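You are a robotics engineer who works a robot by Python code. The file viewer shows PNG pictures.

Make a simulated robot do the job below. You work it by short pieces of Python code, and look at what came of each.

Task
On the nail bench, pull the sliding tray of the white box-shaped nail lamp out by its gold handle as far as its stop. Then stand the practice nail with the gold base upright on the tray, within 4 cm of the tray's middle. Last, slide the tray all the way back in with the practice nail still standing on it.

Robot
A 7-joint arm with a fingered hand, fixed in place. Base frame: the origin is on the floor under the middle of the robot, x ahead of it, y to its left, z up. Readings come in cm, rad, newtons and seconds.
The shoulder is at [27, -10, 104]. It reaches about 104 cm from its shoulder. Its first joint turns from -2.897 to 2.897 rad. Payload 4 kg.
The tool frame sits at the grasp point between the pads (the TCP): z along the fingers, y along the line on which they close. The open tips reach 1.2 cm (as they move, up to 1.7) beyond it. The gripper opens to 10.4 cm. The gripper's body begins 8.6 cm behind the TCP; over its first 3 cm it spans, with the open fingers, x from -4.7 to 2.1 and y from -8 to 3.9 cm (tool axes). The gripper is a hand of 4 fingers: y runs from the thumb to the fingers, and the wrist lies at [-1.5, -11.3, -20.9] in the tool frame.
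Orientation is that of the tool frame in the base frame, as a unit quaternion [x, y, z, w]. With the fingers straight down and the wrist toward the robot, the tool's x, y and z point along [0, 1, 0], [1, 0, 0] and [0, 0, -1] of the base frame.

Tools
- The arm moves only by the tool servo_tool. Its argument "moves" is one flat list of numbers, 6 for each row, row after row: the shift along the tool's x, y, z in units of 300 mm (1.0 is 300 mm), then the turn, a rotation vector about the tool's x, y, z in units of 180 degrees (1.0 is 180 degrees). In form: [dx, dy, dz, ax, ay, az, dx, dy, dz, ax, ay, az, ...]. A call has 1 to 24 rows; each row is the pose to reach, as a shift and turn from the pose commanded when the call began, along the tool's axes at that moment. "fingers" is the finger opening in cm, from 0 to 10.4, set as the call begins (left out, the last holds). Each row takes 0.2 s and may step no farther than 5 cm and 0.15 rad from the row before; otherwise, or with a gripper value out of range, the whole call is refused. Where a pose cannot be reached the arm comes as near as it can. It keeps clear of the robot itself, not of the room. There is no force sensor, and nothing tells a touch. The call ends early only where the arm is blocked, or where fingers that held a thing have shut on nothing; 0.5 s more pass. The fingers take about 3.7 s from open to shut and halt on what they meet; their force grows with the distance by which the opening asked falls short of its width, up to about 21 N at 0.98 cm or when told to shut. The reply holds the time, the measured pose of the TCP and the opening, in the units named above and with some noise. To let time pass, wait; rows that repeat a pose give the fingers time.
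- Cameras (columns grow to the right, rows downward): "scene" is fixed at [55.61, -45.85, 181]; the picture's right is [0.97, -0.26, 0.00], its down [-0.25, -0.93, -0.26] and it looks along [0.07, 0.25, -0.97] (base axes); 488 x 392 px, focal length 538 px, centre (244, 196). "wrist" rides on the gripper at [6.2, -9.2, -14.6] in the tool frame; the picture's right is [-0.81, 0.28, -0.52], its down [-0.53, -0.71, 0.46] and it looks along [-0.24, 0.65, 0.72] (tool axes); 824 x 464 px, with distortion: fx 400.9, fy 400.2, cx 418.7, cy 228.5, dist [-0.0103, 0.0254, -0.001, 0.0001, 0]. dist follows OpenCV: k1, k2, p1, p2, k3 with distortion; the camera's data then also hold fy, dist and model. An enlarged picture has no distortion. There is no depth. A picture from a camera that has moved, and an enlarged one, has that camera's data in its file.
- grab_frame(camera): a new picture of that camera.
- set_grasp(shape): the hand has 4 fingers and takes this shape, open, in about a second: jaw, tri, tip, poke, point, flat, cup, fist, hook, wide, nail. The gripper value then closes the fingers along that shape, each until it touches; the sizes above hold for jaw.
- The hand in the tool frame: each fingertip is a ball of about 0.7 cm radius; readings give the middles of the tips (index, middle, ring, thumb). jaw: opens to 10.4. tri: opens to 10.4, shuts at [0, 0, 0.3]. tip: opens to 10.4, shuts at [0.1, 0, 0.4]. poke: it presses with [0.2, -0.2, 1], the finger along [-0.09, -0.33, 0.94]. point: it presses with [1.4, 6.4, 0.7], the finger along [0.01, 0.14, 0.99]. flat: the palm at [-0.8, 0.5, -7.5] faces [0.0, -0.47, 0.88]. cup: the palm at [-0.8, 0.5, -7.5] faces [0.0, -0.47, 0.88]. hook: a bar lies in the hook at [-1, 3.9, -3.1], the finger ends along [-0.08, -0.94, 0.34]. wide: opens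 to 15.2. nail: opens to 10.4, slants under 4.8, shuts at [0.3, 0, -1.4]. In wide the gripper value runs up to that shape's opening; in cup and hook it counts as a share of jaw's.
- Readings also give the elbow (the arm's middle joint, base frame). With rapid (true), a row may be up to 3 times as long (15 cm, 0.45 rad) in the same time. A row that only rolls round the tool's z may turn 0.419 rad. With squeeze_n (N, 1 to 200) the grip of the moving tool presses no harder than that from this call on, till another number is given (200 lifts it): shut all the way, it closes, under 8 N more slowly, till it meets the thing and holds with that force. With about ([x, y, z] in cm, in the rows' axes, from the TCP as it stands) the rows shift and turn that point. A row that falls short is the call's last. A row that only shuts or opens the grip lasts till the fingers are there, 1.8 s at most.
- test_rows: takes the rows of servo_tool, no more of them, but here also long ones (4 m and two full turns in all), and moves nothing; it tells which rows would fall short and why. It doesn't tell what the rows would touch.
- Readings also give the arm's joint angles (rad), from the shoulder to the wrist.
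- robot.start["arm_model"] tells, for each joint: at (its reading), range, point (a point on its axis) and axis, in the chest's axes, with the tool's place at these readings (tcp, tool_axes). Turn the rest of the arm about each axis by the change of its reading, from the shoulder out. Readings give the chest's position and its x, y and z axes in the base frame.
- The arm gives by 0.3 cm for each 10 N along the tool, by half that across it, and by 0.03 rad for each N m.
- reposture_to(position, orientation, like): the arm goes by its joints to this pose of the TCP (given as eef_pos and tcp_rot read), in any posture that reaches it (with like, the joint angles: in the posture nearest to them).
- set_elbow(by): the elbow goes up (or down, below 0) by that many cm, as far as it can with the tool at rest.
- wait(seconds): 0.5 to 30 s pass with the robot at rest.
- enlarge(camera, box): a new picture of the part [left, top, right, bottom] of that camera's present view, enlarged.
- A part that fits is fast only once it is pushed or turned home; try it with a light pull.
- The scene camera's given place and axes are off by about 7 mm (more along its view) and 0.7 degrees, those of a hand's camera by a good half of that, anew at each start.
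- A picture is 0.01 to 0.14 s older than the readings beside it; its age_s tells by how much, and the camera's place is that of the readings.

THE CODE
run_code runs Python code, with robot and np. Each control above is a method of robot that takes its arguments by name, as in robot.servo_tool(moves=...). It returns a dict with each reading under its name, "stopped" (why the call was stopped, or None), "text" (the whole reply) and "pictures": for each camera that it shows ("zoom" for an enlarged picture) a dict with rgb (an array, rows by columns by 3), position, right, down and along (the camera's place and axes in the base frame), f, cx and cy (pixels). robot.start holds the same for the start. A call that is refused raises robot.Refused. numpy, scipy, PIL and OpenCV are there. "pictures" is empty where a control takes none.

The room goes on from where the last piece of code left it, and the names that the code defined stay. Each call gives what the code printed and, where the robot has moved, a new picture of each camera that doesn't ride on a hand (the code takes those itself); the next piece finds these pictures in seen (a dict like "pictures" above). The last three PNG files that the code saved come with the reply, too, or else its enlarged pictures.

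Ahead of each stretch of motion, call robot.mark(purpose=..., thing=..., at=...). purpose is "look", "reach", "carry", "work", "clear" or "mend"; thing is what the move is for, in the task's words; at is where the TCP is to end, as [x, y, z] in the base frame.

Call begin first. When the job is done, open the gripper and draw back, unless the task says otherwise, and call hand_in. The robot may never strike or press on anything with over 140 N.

Request:
begin()

```text
The code runs in /workdir/runs/start0.
time_s: 0.0
eef_pos: [47.0, -25.28, 117.26]
tcp_rot: [0.707, 0.707, -0.001, -0.001]
opening: 10.35
shape: jaw
fingertips: [[0.65, 5.79, 0.31], [-1.1, 5.95, 0.46], [-2.8, 5.91, -0.03], [0.01, -5.9, 0.18]]
joint angles: [-0.003, -0.75, -0.517, 2.334, -0.068, 0.899, -0.471]
elbow: [0.76, -12.1, 137.71]
chest position: [27.07, -0.25, 103.93]
chest axes: [[1.0, 0.0004, -0.0011], [-0.0004, 1.0, 0.0011], [0.0011, -0.0011, 1.0]]
at 0 s; pictures: scene
```

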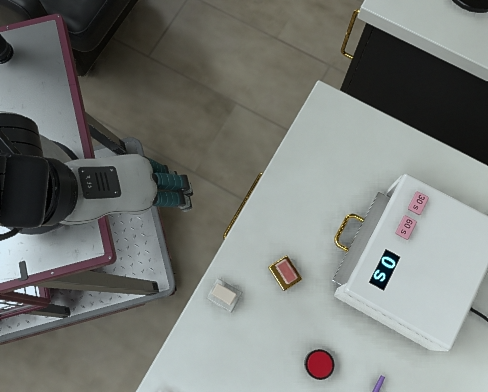

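```python
import pprint
s=robot.start
for k,v in s.items():
    if k!='pictures': print(k, v)
for k,p in s['pictures'].items():
    print(k,{a:b for a,b in p.items() if a!='rgb'})
from PIL import Image
def save(p,name,sc=1):
    im=Image.fromarray(np.asarray(p['rgb']).astype(np.uint8))
    if sc!=1: im=im.resize((int(im.width*sc),int(im.height*sc)),Image.LANCZOS)
    im.save(name)
z=robot.enlarge(camera='scene',box=[200,160,440,392])
print({a:b for a,b in z['pictures']['zoom'].items() if a!='rgb'}, z['pictures']['zoom']['rgb'].shape)
save(z['pictures']['zoom'],'z1.png')
w=robot.grab_frame(camera='wrist')
print(w['text'])
save(w['pictures']['wrist'],'w0.png')
print({a:b for a,b in w['pictures']['wrist'].items() if a!='rgb'})
save(s['pictures']['scene'],'s0.png',2)
```

```text
stopped None
text time_s: 0.0
eef_pos: [47.0, -25.28, 117.26]
tcp_rot: [0.707, 0.707, -0.001, -0.001]
opening: 10.35
shape: jaw
fingertips: [[0.65, 5.79, 0.31], [-1.1, 5.95, 0.46], [-2.8, 5.91, -0.03], [0.01, -5.9, 0.18]]
joint angles: [-0.003, -0.75, -0.517, 2.334, -0.068, 0.899, -0.471]
elbow: [0.76, -12.1, 137.71]
chest position: [27.07, -0.25, 103.93]
chest axes: [[1.0, 0.0004, -0.0011], [-0.0004, 1.0, 0.0011], [0.0011, -0.0011, 1.0]]
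time_s 0.0
eef_pos [47.0, -25.28, 117.26]
tcp_rot [0.707, 0.707, -0.001, -0.001]
opening 10.35
shape jaw
fingertips [[0.65, 5.79, 0.31], [-1.1, 5.95, 0.46], [-2.8, 5.91, -0.03], [0.01, -5.9, 0.18]]
joint angles [-0.003, -0.75, -0.517, 2.334, -0.068, 0.899, -0.471]
elbow [0.76, -12.1, 137.71]
chest position [27.07, -0.25, 103.93]
chest axes [[1.0, 0.0004, -0.0011], [-0.0004, 1.0, 0.0011], [0.0011, -0.0011, 1.0]]
arm_model {'at': [-0.00297, -0.75014, -0.51714, 2.3342, -0.06772, 0.8985, -0.47072], 'range': [[-2.86234, 2.86234], [-1.46608, 2.05949], [-2.56563, 2.56563], [0.03491, 2.56563], [-2.86234, 2.86234], [-2.00713, 2.00713], [-3.00197, 3.00197]], 'point': [[-0.1, -9.9, -14.29], [-0.11, -9.89, 0.11], [-8.79, -9.9, 9.4], [-26.5, -11.91, 33.47], [-15.5, -17.54, 36.31], [8.33, -26.61, 34.36], [12.55, -26.61, 28.78]], 'axis': [[0.0011, -0.0011, -1.0], [-0.0029, 1.0, -0.0011], [-0.6825, -0.0012, 0.7308], [0.3589, 0.8706, 0.3366], [0.9319, -0.3546, -0.0763], [0.3616, 0.8917, 0.2723], [0.6027, -0.0007, -0.798]], 'slides': [False, False, False, False, False, False, False], 'tcp': [19.7, -25.13, 13.45], 'tool_axes': [[-0.0003, 1.0, -0.0011], [1.0, 0.0003, 0.0011], [0.0011, -0.0011, -1.0]]}
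scene {'position': array([ 55.61, -45.85, 181.  ]), 'right': array([ 0.9653, -0.2611,  0.    ]), 'down': array([-0.2523, -0.9328, -0.2574]), 'along': array([ 0.0672,  0.2485, -0.9663]), 'f': 538.5, 'cx': 244.0, 'cy': 196.0, 'age_s': 0.13}
wrist {'position': array([ 37.85, -19.21, 131.72]), 'right': array([ 0.2772, -0.8098,  0.5172]), 'down': array([-0.7126, -0.5342, -0.4547]), 'along': array([ 0.6445, -0.2425, -0.7251]), 'f': 400.9, 'cx': 418.7, 'cy': 228.5, 'fy': 400.2, 'dist': array([-0.0103,  0.0254, -0.001 ,  0.0001,  0.    ]), 'model': 'radial', 'age_s': 0.117}
{'position': array([ 55.61, -45.85, 181.  ]), 'right': array([ 0.9653, -0.2611,  0.    ]), 'down': array([-0.2523, -0.9328, -0.2574]), 'along': array([ 0.0672,  0.2485, -0.9663]), 'f': 909.9, 'cx': 115.6, 'cy': 60.8, 'age_s': 0.13} (392, 488, 3)
taken
{'position': array([ 37.85, -19.21, 131.72]), 'right': array([ 0.2772, -0.8098,  0.5172]), 'down': array([-0.7126, -0.5342, -0.4547]), 'along': array([ 0.6445, -0.2425, -0.7251]), 'f': 400.9, 'cx': 418.7, 'cy': 228.5, 'fy': 400.2, 'dist': array([-0.0103,  0.0254, -0.001 ,  0.0001,  0.    ]), 'model': 'radial', 'age_s': 0.117}
at 0 s; pictures: z1.png, w0.png, s0.png
```

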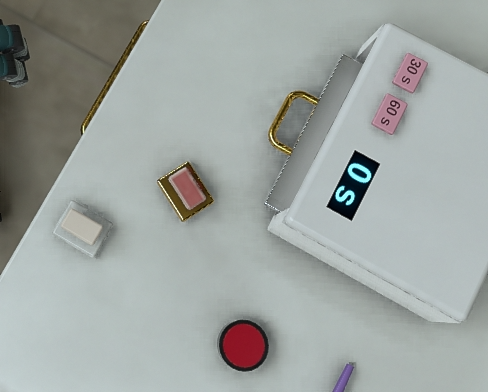

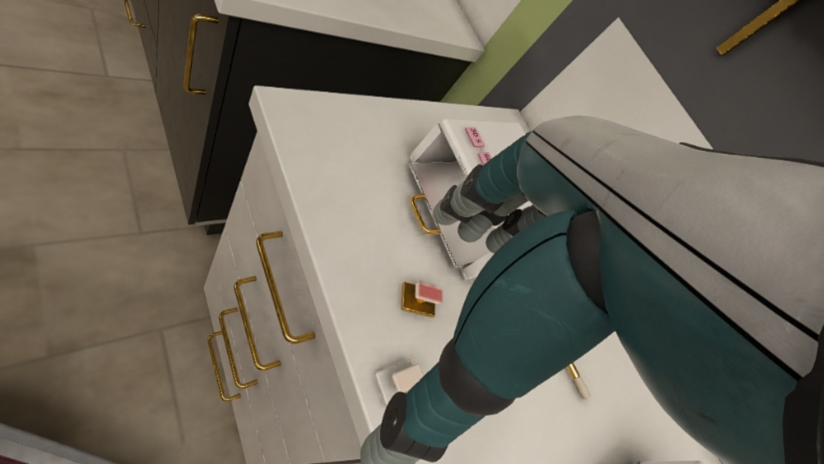

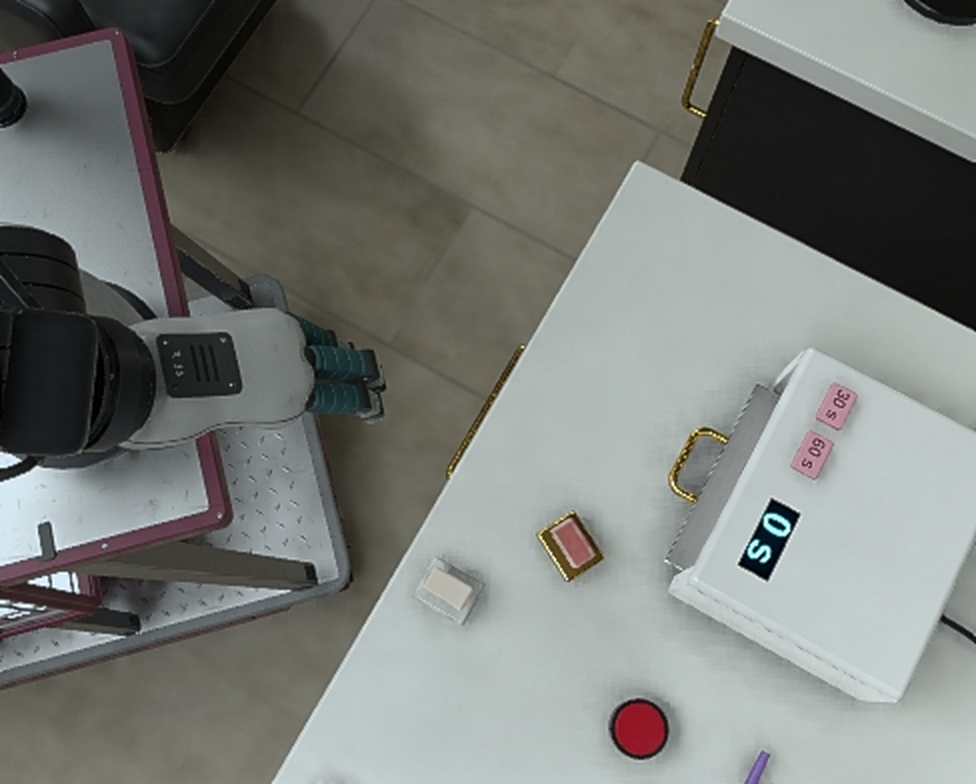

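```python
P={}
def zoom(cam,box,name,sc=2):
    z=robot.enlarge(camera=cam,box=box)['pictures']['zoom']
    P[name]=z
    save(z,name+'.png',sc)
    print(name, z['rgb'].shape, z['f'],z['cx'],z['cy'])
    return z
P['s0']=s['pictures']['scene']; P['w0']=w['pictures']['wrist']
zoom('scene',[315,175,425,305],'sh')
zoom('wrist',[380,140,500,290],'wh',1.5)
zoom('wrist',[370,265,470,330],'wn',1.5)
```

```text
sh (392, 488, 3) 1623.8 -135.9 63.3
wh (460, 824, 3) 1226.2 346.7 271.1
wn (460, 824, 3) 2825.4 402.9 -257.9
at 0 s; pictures: sh.png, wh.png, wn.png
```

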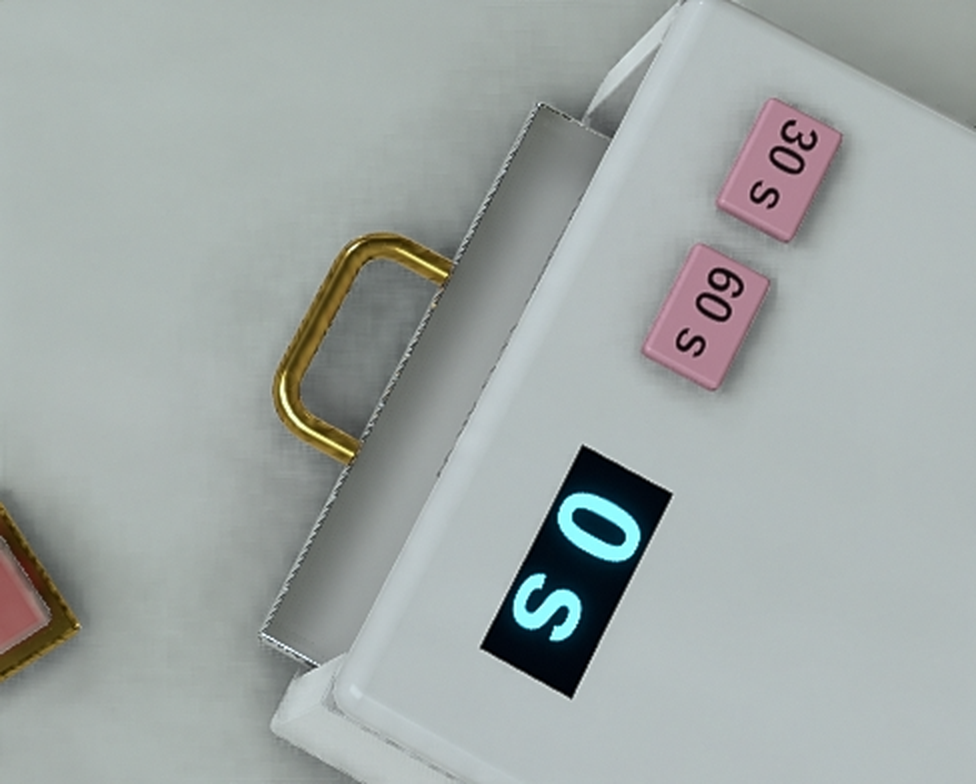

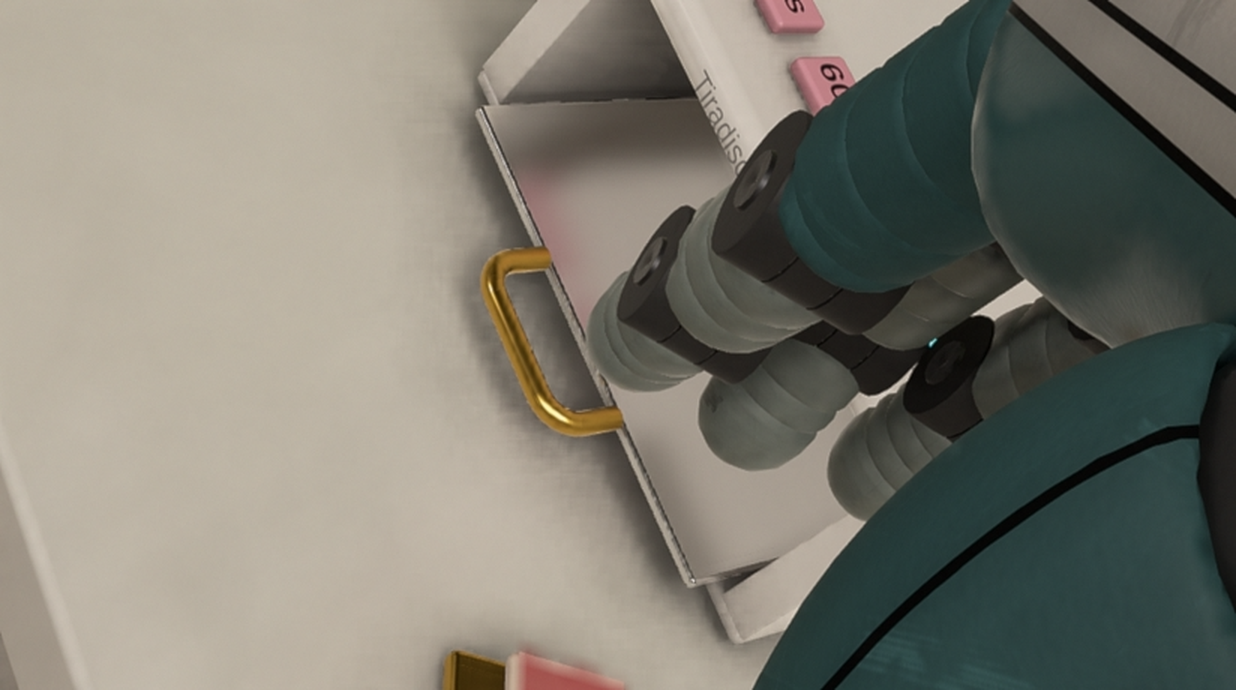

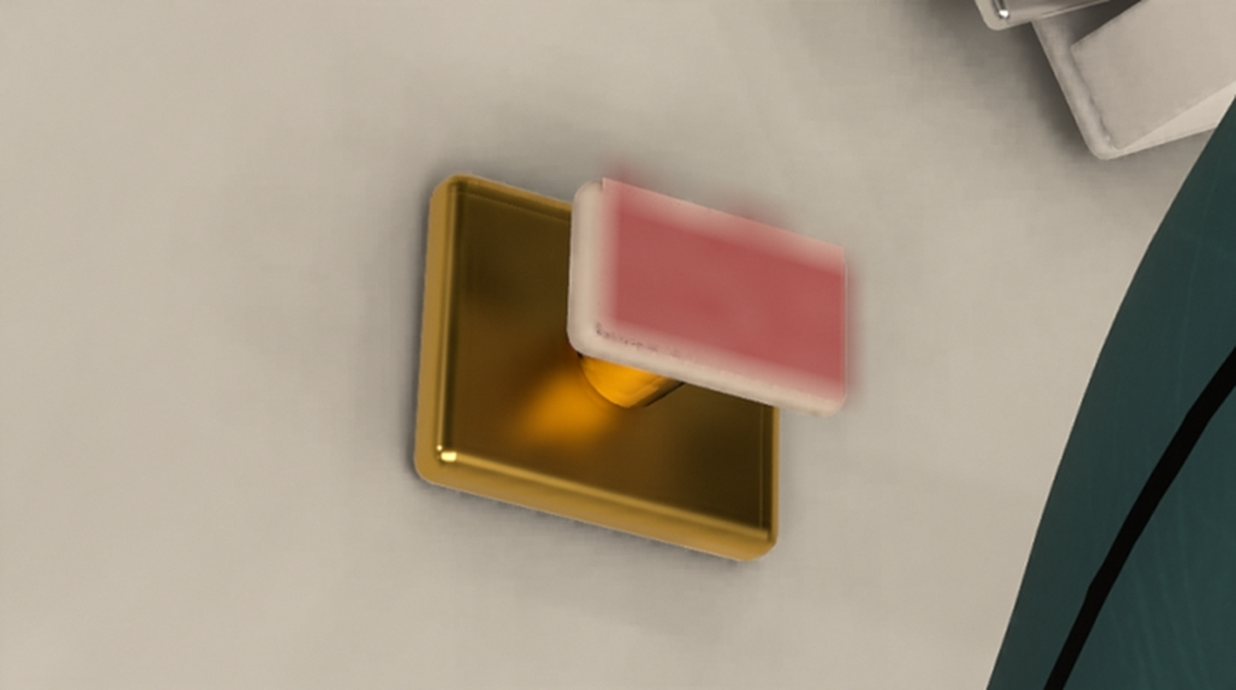

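```python
zoom('scene',[250,245,325,305],'sn')
zoom('scene',[315,200,390,260],'sh2')
zoom('wrist',[390,180,480,245],'wh2',1.5)
```

```text
sn (392, 488, 3) 3503.9 -39.0 -318.0
sh2 (392, 488, 3) 3503.9 -462.0 -25.2
wh2 (460, 824, 3) 2829.0 296.8 342.9
at 0 s; pictures: sn.png, sh2.png, wh2.png
```

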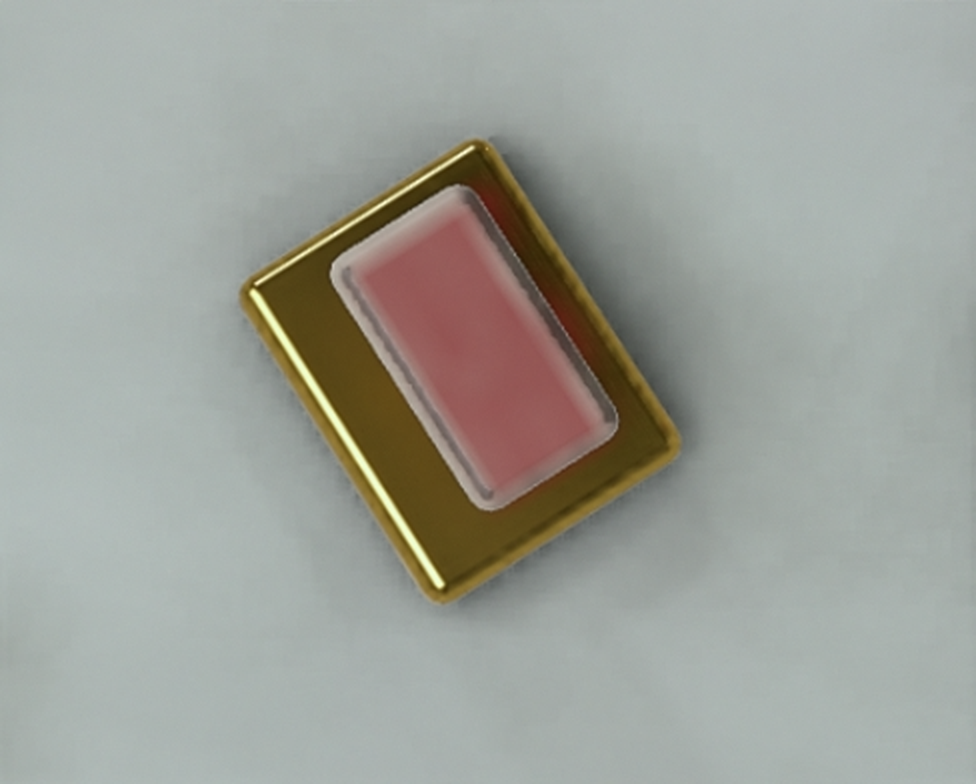

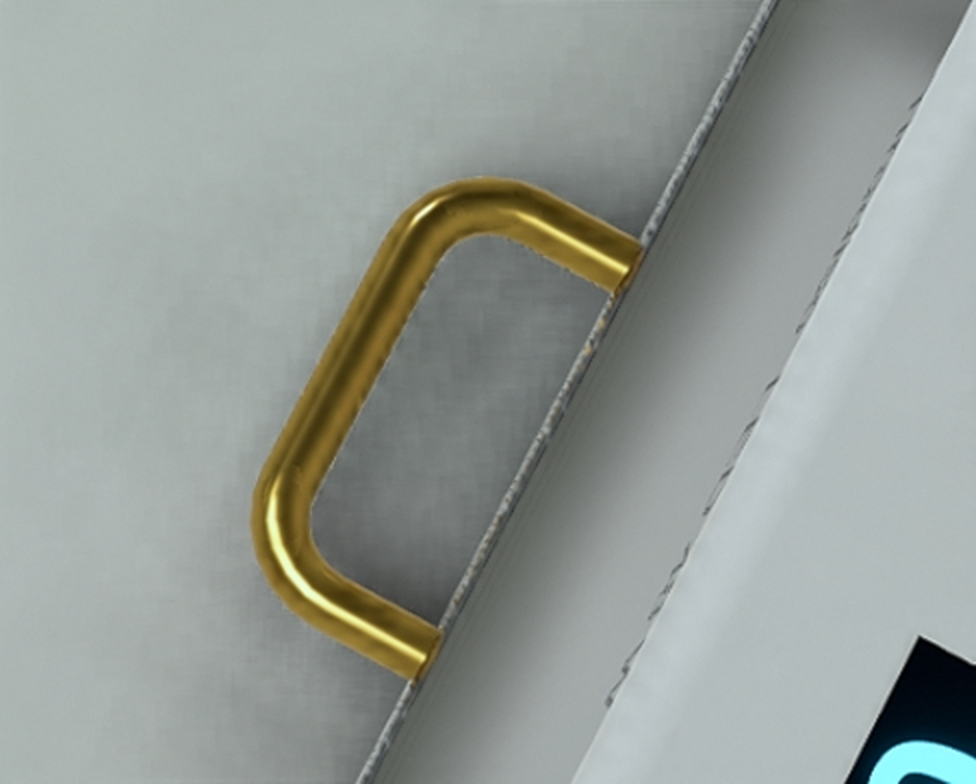

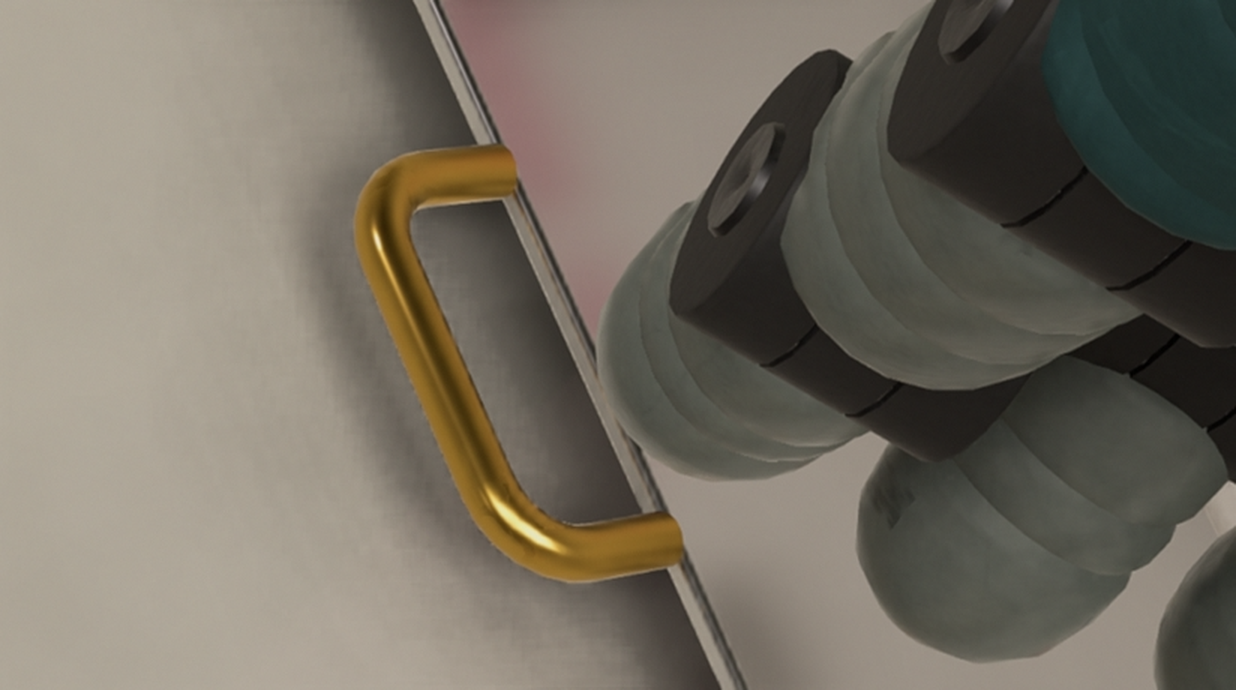

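```python
import cv2
SC={'s0':2,'w0':1,'sh':2,'wh':1.5,'wn':1.5,'sn':2,'sh2':2,'wh2':1.5}
def ray(name,u,v):
    p=P[name]; sc=SC.get(name,1)
    u=u/sc; v=v/sc
    if 'dist' in p and p['dist'] is not None:
        K=np.array([[p['f'],0,p['cx']],[0,p.get('fy',p['f']),p['cy']],[0,0,1]])
        x,y=cv2.undistortPoints(np.array([[[u,v]]],float),K,np.array(p['dist']))[0,0]
    else:
        x=(u-p['cx'])/p['f']; y=(v-p['cy'])/p['f']
    d=np.array(p['along'])+x*np.array(p['right'])+y*np.array(p['down'])
    return np.array(p['position'],float), d/np.linalg.norm(d)
def tri(*obs):
    A=np.zeros((3,3));b=np.zeros(3);rs=[ray(*o) for o in obs]
    for o,d in rs:
        M=np.eye(3)-np.outer(d,d);A+=M;b+=M@o
    X=np.linalg.solve(A,b)
    return X,[np.linalg.norm(np.cross(X-o,d)) for o,d in rs]
def onz(name,u,v,z):
    o,d=ray(name,u,v); return o+d*(z-o[2])/d[2]
def proj(name,X):
    p=P[name]; sc=SC.get(name,1)
    r=np.array(X)-p['position']; c=np.array([r@p['right'],r@p['down'],r@p['along']])
    x,y=c[0]/c[2],c[1]/c[2]
    if 'dist' in p and p['dist'] is not None:
        K=np.array([[p['f'],0,p['cx']],[0,p.get('fy',p['f']),p['cy']],[0,0,1]])
        return cv2.projectPoints(c[None],np.zeros(3),np.zeros(3),K,np.array(p['dist']))[0][0,0]*sc
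    return np.array([p['cx']+p['f']*x,p['cy']+p['f']*y])*sc
np.set_printoptions(precision=2,suppress=True)
pts={
'table corner':[('s0',637,162),('w0',254,87)],
'tray FL':[('sh',540,102),('wh',480,109)],
'tray FR':[('sh',260,637),('wh',693,583)],
'leg L end':[('sh2',630,265),('wh2',515,170)],
'leg R end':[('sh2',428,655),('wh2',680,536)],
'bend L':[('sh2',450,208),('wh2',388,195)],
'bend R':[('sh2',285,555),('wh2',535,540)],
'base c1':[('sn',480,142),('wn',452,180)],
'base c2':[('sn',246,291),('wn',440,457)],
'base c3':[('sn',441,597),('wn',768,540)],
'nail c2':[('sn',333,264),('wn',590,340)],
'nail c3':[('sn',490,510),('wn',840,405)],
'nail c4':[('sn',617,428),('wn',845,250)],
'nail c1':[('sn',466,185),('wn',600,182)],
'btn60 c':[('sh',699,243),('wh',797,59)],
'btn30 c':[('sh',790,240),('wh',822,25)],
'lamp foot R':[('sh',272,728),('wh',738,641)],
}
for k,o in pts.items():
    X,e=tri(*o); print(k,X,np.array(e))
```

```text
table corner [81.58 -3.76 88.2 ] [0.17 0.17]
tray FL [ 84.82 -27.9   90.37] [0.07 0.07]
tray FR [ 72.36 -40.48  90.4 ] [0.07 0.07]
leg L end [ 80.58 -32.08  90.61] [0.03 0.03]
leg R end [ 76.42 -36.31  90.6 ] [0.05 0.05]
bend L [ 78.6  -30.61  90.64] [0.18 0.18]
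bend R [ 75.13 -34.49  90.26] [0.11 0.11]
base c1 [ 66.37 -34.34  89.11] [0.06 0.06]
base c2 [ 62.86 -35.42  89.15] [0.06 0.06]
base c3 [ 64.21 -39.9   89.17] [0.06 0.06]
nail c2 [ 63.79 -35.71  91.67] [0.01 0.01]
nail c3 [ 64.9  -39.17  91.53] [0.06 0.06]
nail c4 [ 66.75 -38.59  91.7 ] [0.1 0.1]
nail c1 [ 65.72 -35.17  91.72] [0.03 0.03]
btn60 c [ 84.57 -34.32  99.7 ] [0.12 0.12]
btn30 c [ 86.87 -34.84  99.7 ] [0.15 0.15]
lamp foot R [ 72.04 -42.94  89.62] [0.03 0.03]
at 0 s; pictures: none, as the robot has not moved
```

```python
zoom('wrist',[395,110,485,180],'wl',1.5); SC['wl']=1.5
zoom('wrist',[430,240,510,295],'wr',1.5); SC['wr']=1.5
zoom('scene',[320,165,488,360],'sl'); SC['sl']=2
```

```text
wl (460, 824, 3) 2629.5 272.2 778.6
wr (460, 824, 3) 3339.8 -15.8 -96.2
sl (392, 488, 3) 1082.5 -2.5 62.3
at 0 s; pictures: wl.png, wr.png, sl.png
```

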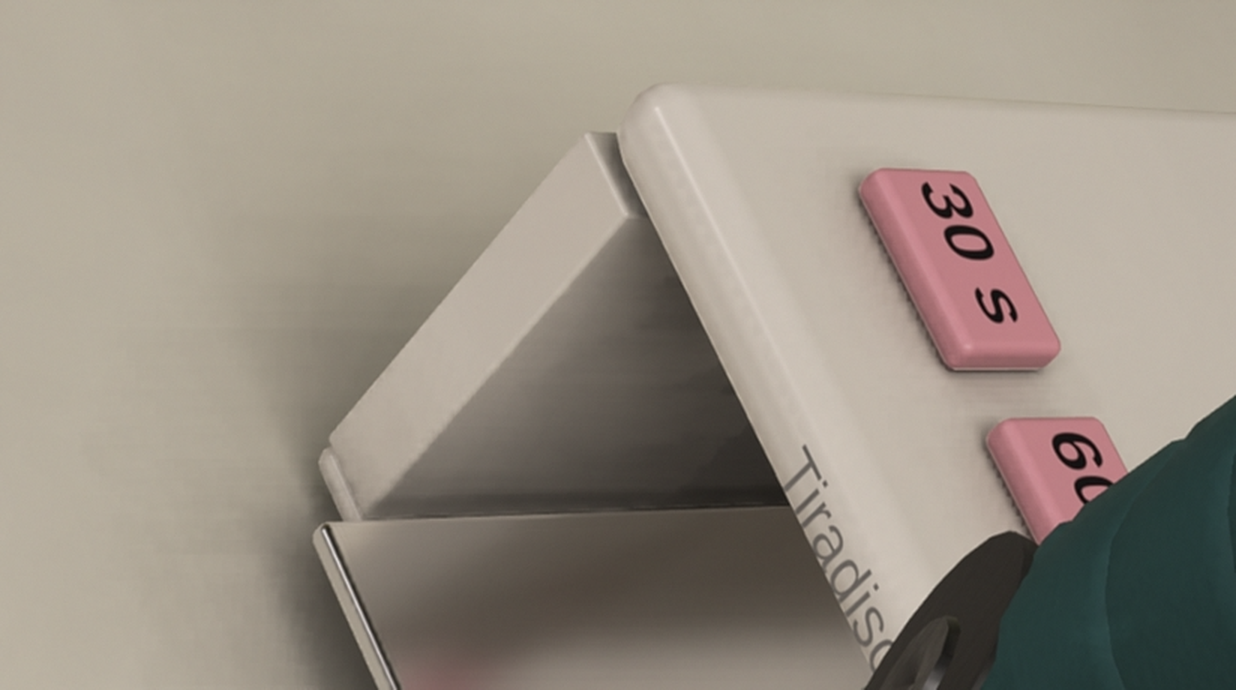

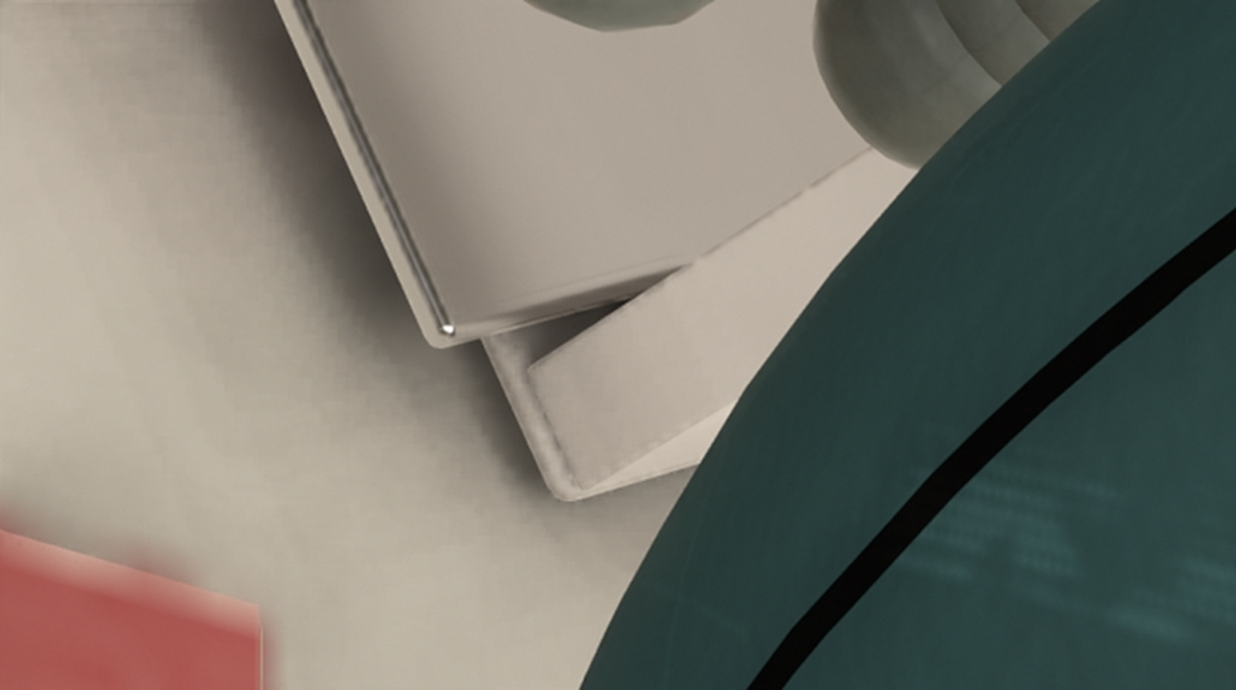

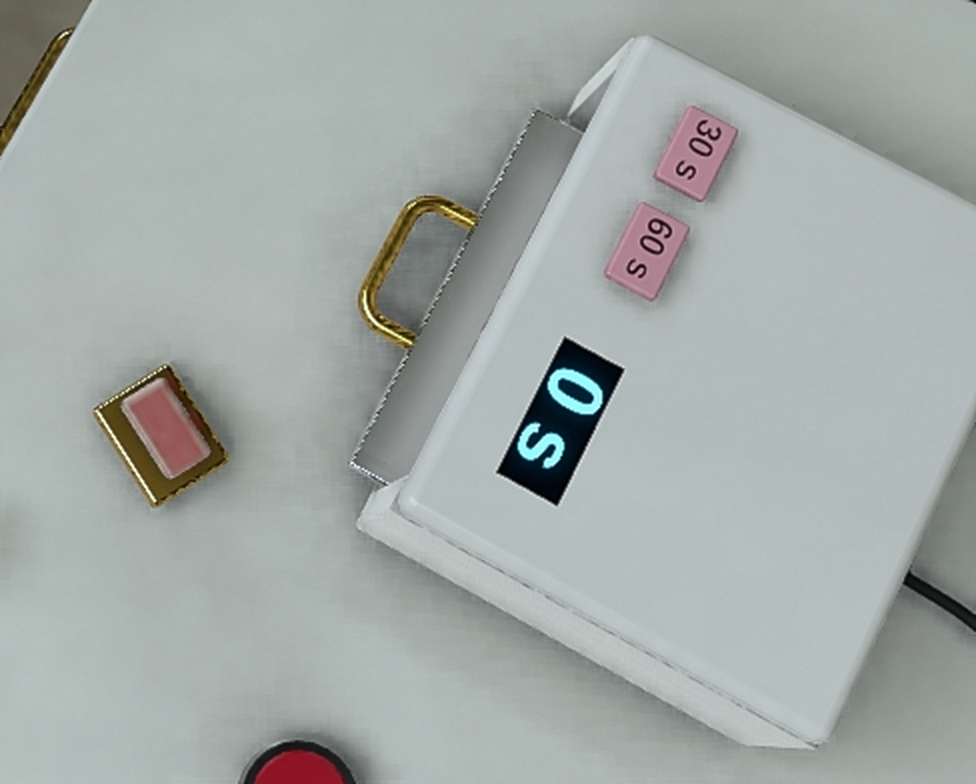

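```python
FL,_=tri(('sh',540,102),('wl',324,526)); FR,_=tri(('sh',260,637),('wr',445,333))
print(FL,FR)
O=(FL+FR)/2
L=(FL-FR); L[2]=0; L/=np.linalg.norm(L)   # left
OUT=np.array([-L[1],L[0],0]); UP=np.array([0,0,1.])
print(O,L,OUT,np.degrees(np.arctan2(OUT[1],OUT[0])))
def lf(X):
    X=np.array(X); return np.array([(X-O)@OUT,(X-O)@L,X[2]])
def wf(a,b,z):
    X=O+a*OUT+b*L; X[2]=z; return X
for k,o in pts.items():
    print(k,lf(tri(*o)[0]))
X,e=tri(('sl',645,38),('wl',660,92)); print('roof corner',lf(X),e)
for uv in [(645,36),(405,512),(825,738),(975,205),(975,425)]: print('roof',lf(onz('sl',*uv,99.3)))
for uv in [(385,285),(345,370),(300,460),(630,265),(428,655),(560,228),(350,615)]: print('handle',lf(onz('sh2',*uv,90.6)))
for uv in [(316,360),(370,385)]: print('handle edges',lf(onz('sh2',*uv,90.6)))
for uv in [(637,162),(275,780),(975,330)]: print('table',lf(onz('s0',*uv,88.3)))
for uv in [(450,590),(640,728),(765,755)]: print('others',lf(onz('s0',*uv,89.5)))
for uv in [(480,138),(238,293),(440,606),(683,448)]: print('base',lf(onz('sn',*uv,89.0)),onz('sn',*uv,89.0))
for uv in [(466,180),(325,264),(488,516),(623,430)]: print('nail',lf(onz('sn',*uv,91.5)),onz('sn',*uv,91.5))
for uv in [(358,523),(750,745)]: print('lamp foot',lf(onz('sl',*uv,89.6)))
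```

```text
[ 84.8  -27.9   90.45] [ 72.38 -40.46  90.38]
[ 78.59 -34.18  90.42] [0.7  0.71 0.  ] [-0.71  0.7   0.  ] 135.31330069751894
table corner [19.27 23.73 88.2 ]
tray FL [-0.01  8.84 90.37]
tray FR [ 0.   -8.86 90.4 ]
leg L end [ 0.06  2.89 90.61]
leg R end [ 0.04 -3.04 90.6 ]
bend L [ 2.51  2.54 90.64]
bend R [ 2.25 -2.65 90.26]
base c1 [ 8.58 -8.71 89.11]
base c2 [ 10.31 -11.95  89.15]
base c3 [  6.2  -14.18  89.17]
nail c2 [  9.45 -11.49  91.67]
nail c3 [  6.23 -13.18  91.53]
nail c4 [  5.32 -11.46  91.7 ]
nail c1 [ 8.46 -9.75 91.72]
btn60 c [-4.36  4.1  99.7 ]
btn30 c [-6.35  5.36 99.7 ]
lamp foot R [ -1.51 -10.83  89.62]
roof corner [-1.71 10.52 98.9 ] [np.float64(0.1457911224188737), np.float64(0.145791122418881)]
roof [-1.67 10.28 99.3 ]
roof [ -1.8  -10.99  99.3 ]
roof [-18.72 -10.71  99.3 ]
roof [-15.69  10.37  99.3 ]
roof [-19.01   2.49  99.3 ]
handle [ 2.74  1.02 90.6 ]
handle [ 2.69 -0.26 90.6 ]
handle [ 2.65 -1.62 90.6 ]
handle [ 0.05  2.86 90.6 ]
handle [ 0.04 -3.09 90.6 ]
handle [ 1.08  2.85 90.6 ]
handle [ 1.16 -3.13 90.6 ]
handle edges [ 3.08 -0.33 90.6 ]
handle edges [ 2.31 -0.27 90.6 ]
table [19.16 23.52 88.3 ]
table [ 19.28 -39.9   88.3 ]
table [-15.15  23.8   88.3 ]
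others [ 14.45 -19.76  89.5 ]
others [ -4.5  -21.72  89.5 ]
others [-14.23 -18.6   89.5 ]
base [ 8.6 -8.7 89. ] [ 66.36 -34.32  89.  ]
base [ 10.39 -12.07  89.  ] [ 62.72 -35.45  89.  ]
base [  6.15 -14.33  89.  ] [ 64.14 -40.04  89.  ]
base [  4.36 -10.97  89.  ] [ 67.77 -38.91  89.  ]
nail [ 8.49 -9.69 91.5 ] [ 65.74 -35.1   91.5 ]
nail [  9.54 -11.53  91.5 ] [ 63.7  -35.67  91.5 ]
nail [  6.21 -13.31  91.5 ] [ 64.81 -39.28  91.5 ]
nail [  5.23 -11.51  91.5 ] [ 66.77 -38.69  91.5 ]
lamp foot [ -1.48 -10.76  89.6 ]
lamp foot [-19.37 -10.83  89.6 ]
at 0 s; pictures: none, as the robot has not moved
```

```python
from scipy.spatial.transform import Rotation as Rot, Slerp
def ori(head,tilt=0,roll=0):
    h=np.radians(head); y=np.array([np.cos(h),np.sin(h),0]); z=np.array([0,0,-1.]); x=np.cross(y,z)
    R=Rot.from_matrix(np.stack([x,y,z],1))
    return R*Rot.from_rotvec([-np.radians(tilt),0,0])*Rot.from_rotvec([0,np.radians(roll),0])
HEAD=np.degrees(np.arctan2(-OUT[1],-OUT[0]))
print(HEAD, ori(HEAD,15).as_matrix())
cmd=[np.array(s['eef_pos'],float),Rot.from_quat(s['tcp_rot'])]
def rows_of(poses,base=None):
    p0,R0=base or cmd; out=[]
    for p,R in poses:
        out+=list(R0.inv().apply(np.array(p)-p0)/30)+list((R0.inv()*R).as_rotvec()/np.pi)
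    return [float(x) for x in out]
for t in [0,10,15,20,25]:
    R=ori(HEAD,t)
    poses=[(wf(8,0,102),R),(wf(2.7,0,91),R)]+[(wf(2.7+d,0,91),R) for d in [8,10,11,12,13,14,15,16,17]]
    r=robot.test_rows(moves=rows_of(poses)); print(t,r['text'])
```

```text
-44.68669930248105 [[ 0.7   0.69  0.18]
 [ 0.71 -0.68 -0.18]
 [ 0.    0.26 -0.97]]
0 would fall short: row 10, 11 (row 10: joint 4 at its end (1 is at the shoulder); short by 0.6 cm and 0.0 rad; no clear posture reaches the last pose from here; it does with the tool turned by [0.192, 0.192, 0.0] rad about the base axes)
fingertips at the last pose, as now bent (base frame): [[69.0, -24.0, 90.8], [67.9, -25.2, 90.7], [66.7, -26.4, 91.1], [60.3, -16.2, 90.9]]
10 would fall short: row 6, 7, 8, 9, 10, 11 (row 6: joint 4 at its end (1 is at the shoulder); short by 0.7 cm and 0.0 rad; no clear posture reaches the last pose from here; it does with the tool turned by [0.192, 0.192, 0.0] rad about the base axes)
fingertips at the last pose, as now bent (base frame): [[69.0, -23.9, 91.8], [67.9, -25.2, 91.7], [66.6, -26.4, 92.1], [60.4, -16.2, 89.9]]
15 would fall short: row 4, 5, 6, 7, 8, 9, 10, 11 (row 4: joint 4 at its end (1 is at the shoulder); short by 0.6 cm and 0.0 rad; no clear posture reaches the last pose from here; it does with the tool turned by [0.0, 0.262, -0.052] rad about the base axes)
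fingertips at the last pose, as now bent (base frame): [[68.9, -23.9, 92.3], [67.8, -25.2, 92.2], [66.6, -26.3, 92.6], [60.5, -16.3, 89.4]]
20 would fall short: row 4, 5, 6, 7, 8, 9, 10, 11 (row 4: joint 4 at its end (1 is at the shoulder); short by 2.2 cm and 0.0 rad; no clear posture reaches the last pose from here; it does with the tool turned by [0.367, 0.367, 0.0] rad about the base axes)
fingertips at the last pose, as now bent (base frame): [[68.8, -23.8, 92.8], [67.7, -25.1, 92.7], [66.4, -26.2, 93.1], [60.6, -16.4, 88.9]]
25 would fall short: row 3, 4, 5, 6, 7, 8, 9, 10, 11 (row 3: joint 4 at its end (1 is at the shoulder); short by 1.7 cm and 0.0 rad; no clear posture reaches the last pose from here; it does with the tool turned by [0.367, 0.367, 0.0] rad about the base axes)
fingertips at the last pose, as now bent (base frame): [[68.7, -23.7, 93.3], [67.6, -25.0, 93.2], [66.3, -26.0, 93.6], [60.7, -16.6, 88.4]]
at 0 s; pictures: scene
```

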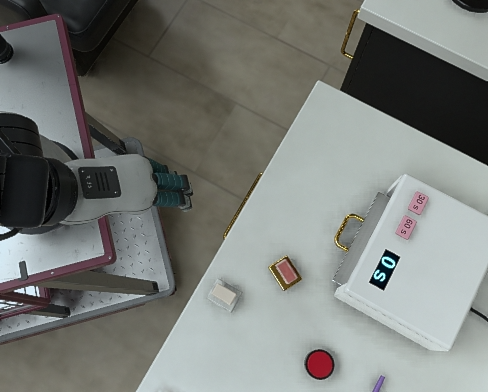

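```python
from PIL import ImageDraw
def tips_world(r):
    R=Rot.from_quat(r['tcp_rot']); return np.array(r['eef_pos'])+R.apply(np.array(r['fingertips']))
def overlay(name,Xs,out,rad=0.7,lines=[]):
    p=P[name]; sc=SC.get(name,1)
    im=Image.fromarray(np.asarray(p['rgb']).astype(np.uint8)); im=im.resize((int(im.width*sc),int(im.height*sc)),Image.LANCZOS)
    d=ImageDraw.Draw(im)
    for X in Xs:
        u,v=proj(name,X); o=np.array(p['position']); n=(X-o)/np.linalg.norm(X-o)
        e1=np.cross(n,[0.3,0.5,0.1]); e1/=np.linalg.norm(e1); e2=np.cross(n,e1)
        if rad>0: d.line([tuple(proj(name,X+rad*(np.cos(t)*e1+np.sin(t)*e2))) for t in np.linspace(0,2*np.pi,40)],fill=(255,0,0))
        d.line([u-4,v,u+4,v],fill=(255,0,0)); d.line([u,v-4,u,v+4],fill=(255,0,0))
    for l in lines: d.line([tuple(proj(name,X)) for X in l],fill=(0,80,255))
    im.save(out)
T=tips_world(s)
zoom('scene',[140,160,215,220],'st0'); SC['st0']=2
zoom('wrist',[420,180,540,265],'wt0',1.5); SC['wt0']=1.5
overlay('st0',T,'st0.png'); overlay('wt0',T,'wt0.png')
print(w.keys())
```

```text
st0 (392, 488, 3) 3503.9 676.7 235.0
wt0 (460, 824, 3) 2162.0 80.9 262.0
dict_keys(['stopped', 'text', 'taken', 'pictures'])
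at 0 s; pictures: st0.png, wt0.png
```

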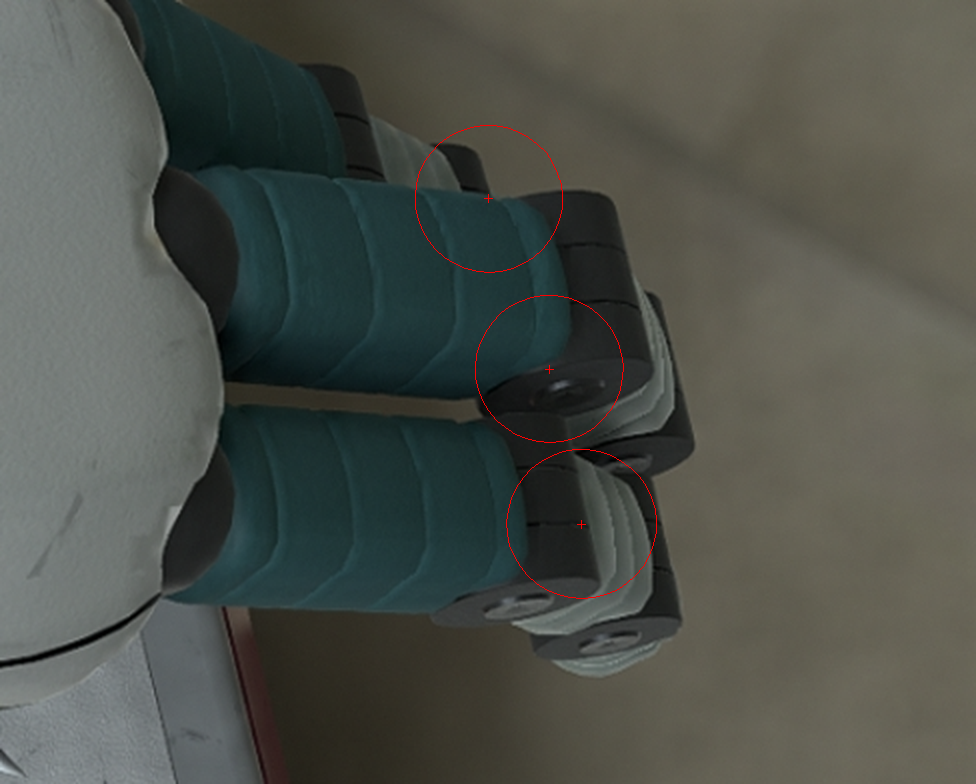

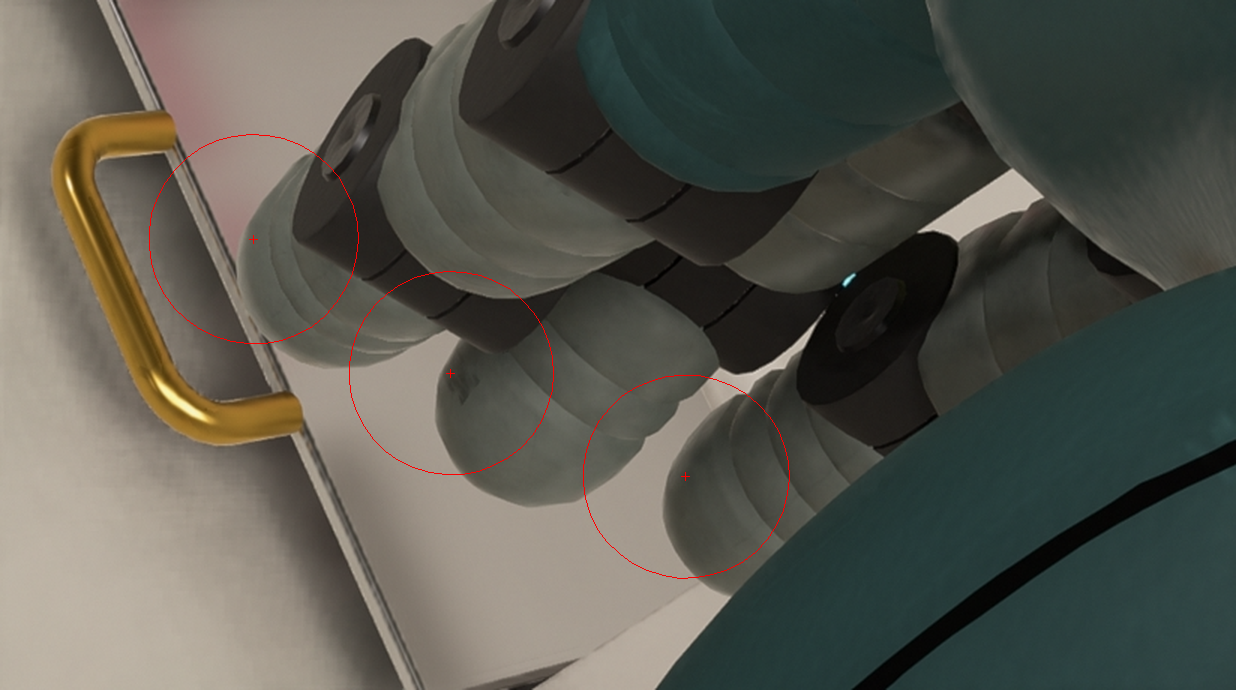

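```python
def path(way,step=3.5,astep=0.12,ease=True,nmin=1,smooth=0):
    # way: list of (p,R) after the commanded pose; gives rows along a rounded polyline
    W=[(cmd[0],cmd[1])]+[(np.array(p,float),R) for p,R in way]
    c=[0]
    for (p,R),(q,S) in zip(W[:-1],W[1:]):
        c.append(c[-1]+max(np.linalg.norm(q-p)/step,(R.inv()*S).magnitude()/astep,1e-6))
    c=np.array(c); n=max(nmin,int(np.ceil(c[-1]*(1.25 if ease else 1))))
    u=np.arange(1,n+1)/n
    if ease and n>2: u=0.5*u+0.5*(3*u**2-2*u**3)
    sl=Slerp(c,Rot.concatenate([R for _,R in W])); Ps=np.array([p for p,_ in W])
    f=lambda t: np.array([np.interp(t,c,Ps[:,i]) for i in range(3)])
    out=[]
    for t in np.clip(u*c[-1],0,c[-1]):
        h=min(smooth,t,c[-1]-t)
        p=np.mean([f(t+k) for k in np.linspace(-h,h,9)],0)
        out.append((p,sl(t)))
    return out
last=None
def run(poses,**kw):
    global last
    r=robot.servo_tool(moves=rows_of(poses),**kw); last=r
    if r['stopped'] is None: cmd[0],cmd[1]=np.array(poses[-1][0]),poses[-1][1]
    else: print('STOPPED',r['text'])
    e=np.array(r['eef_pos'])-cmd[0]
    print(len(poses),'rows t',r['time_s'],'pos',r['eef_pos'],'lamp',lf(r['eef_pos']),'err(a,b,z)',np.array([e@OUT,e@L,e[2]]),'rot err deg',np.degrees((cmd[1].inv()*Rot.from_quat(r['tcp_rot'])).as_rotvec()),'open',r['opening'],'\n tips',r['fingertips'],'\n q',r['joint angles'],'elbow',r['elbow'])
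    return r
R15=ori(HEAD,15)
pre=wf(7.0,0.7,97.5)
robot.mark(purpose='reach',thing='gold handle of the tray',at=[float(x) for x in wf(3.0,0.7,90.6)])
r=robot.set_grasp(shape='tri'); print(r['text'])
ps=path([(pre,R15)],step=3.8)
print(robot.test_rows(moves=rows_of(ps))['text'])
r1=run(ps,fingers=2.2)
P['w1']=robot.grab_frame(camera='wrist')['pictures']['wrist']; SC['w1']=1.5
overlay('w1',tips_world(r1),'w1.png')
```

```text
time_s: 0.9
eef_pos: [47.0, -25.29, 117.27]
tcp_rot: [0.707, 0.707, -0.001, -0.001]
opening: 10.19
shape: tri
fingertips: [[0.8, 5.79, 0.32], [-0.89, 5.91, 0.4], [-2.48, -0.71, -5.03], [0.01, -5.9, 0.18]]
joint angles: [-0.003, -0.749, -0.518, 2.334, -0.066, 0.899, -0.471]
elbow: [0.76, -12.1, 137.71]
chest position: [27.07, -0.26, 103.93]
chest axes: [[1.0, 0.0, -0.0011], [0.0, 1.0, 0.0011], [0.0011, -0.0011, 1.0]]
every row is in reach
fingertips at the last pose, as now bent (base frame): [[78.7, -32.1, 98.9], [77.5, -33.4, 98.8], [70.7, -29.1, 102.2], [70.0, -24.8, 95.9]]
12 rows t 5.4 pos [74.05, -28.58, 97.75] lamp [ 7.17  0.79 97.75] err(a,b,z) [0.17 0.09 0.25] rot err deg [-0.03  0.2   0.02] open 2.33 
 tips [[0.89, 1.86, 0.37], [-0.9, 1.86, 0.4], [-2.51, -0.7, -5.43], [-0.03, -1.96, 0.26]] 
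 q [2.346, -0.408, 1.951, 2.402, 0.271, -0.239, 0.29] elbow [42.42, 0.28, 142.34]
at 5 s; pictures: scene, w1.png
```

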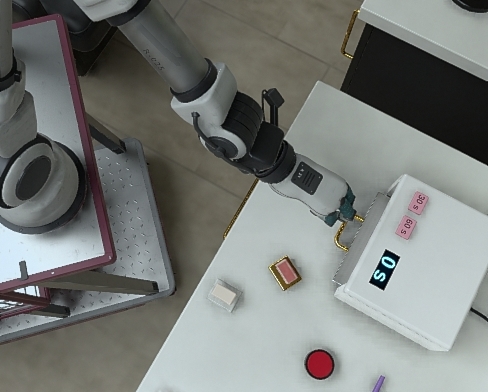

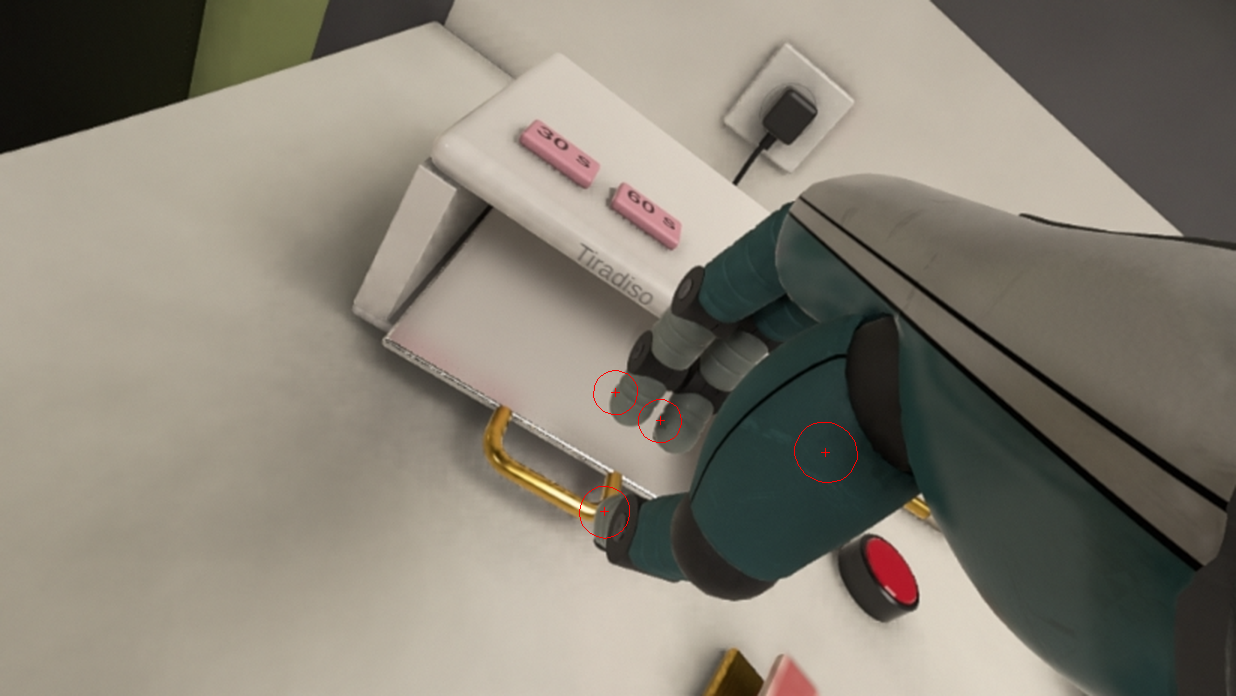

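```python
def Z(cam,box,name):
    sc=1.5 if cam=='wrist' else 2
    SC[name]=sc; return zoom(cam,box,name,sc)
Z('wrist',[310,235,480,375],'w1a')
Z('wrist',[225,60,475,245],'w1b')
Z('scene',[305,180,400,260],'s1a')
print(P['w1']['position'],P['w1a']['position'],P['w1b']['position'])
```

```text
w1a (460, 824, 3) 1310.9 489.6 -21.4
w1b (460, 824, 3) 994.5 582.6 418.5
s1a (392, 488, 3) 2638.7 -287.7 78.4
[ 69.22 -15.43 109.33] [ 69.22 -15.43 109.33] [ 69.22 -15.43 109.33]
at 5 s; pictures: w1a.png, w1b.png, s1a.png
```

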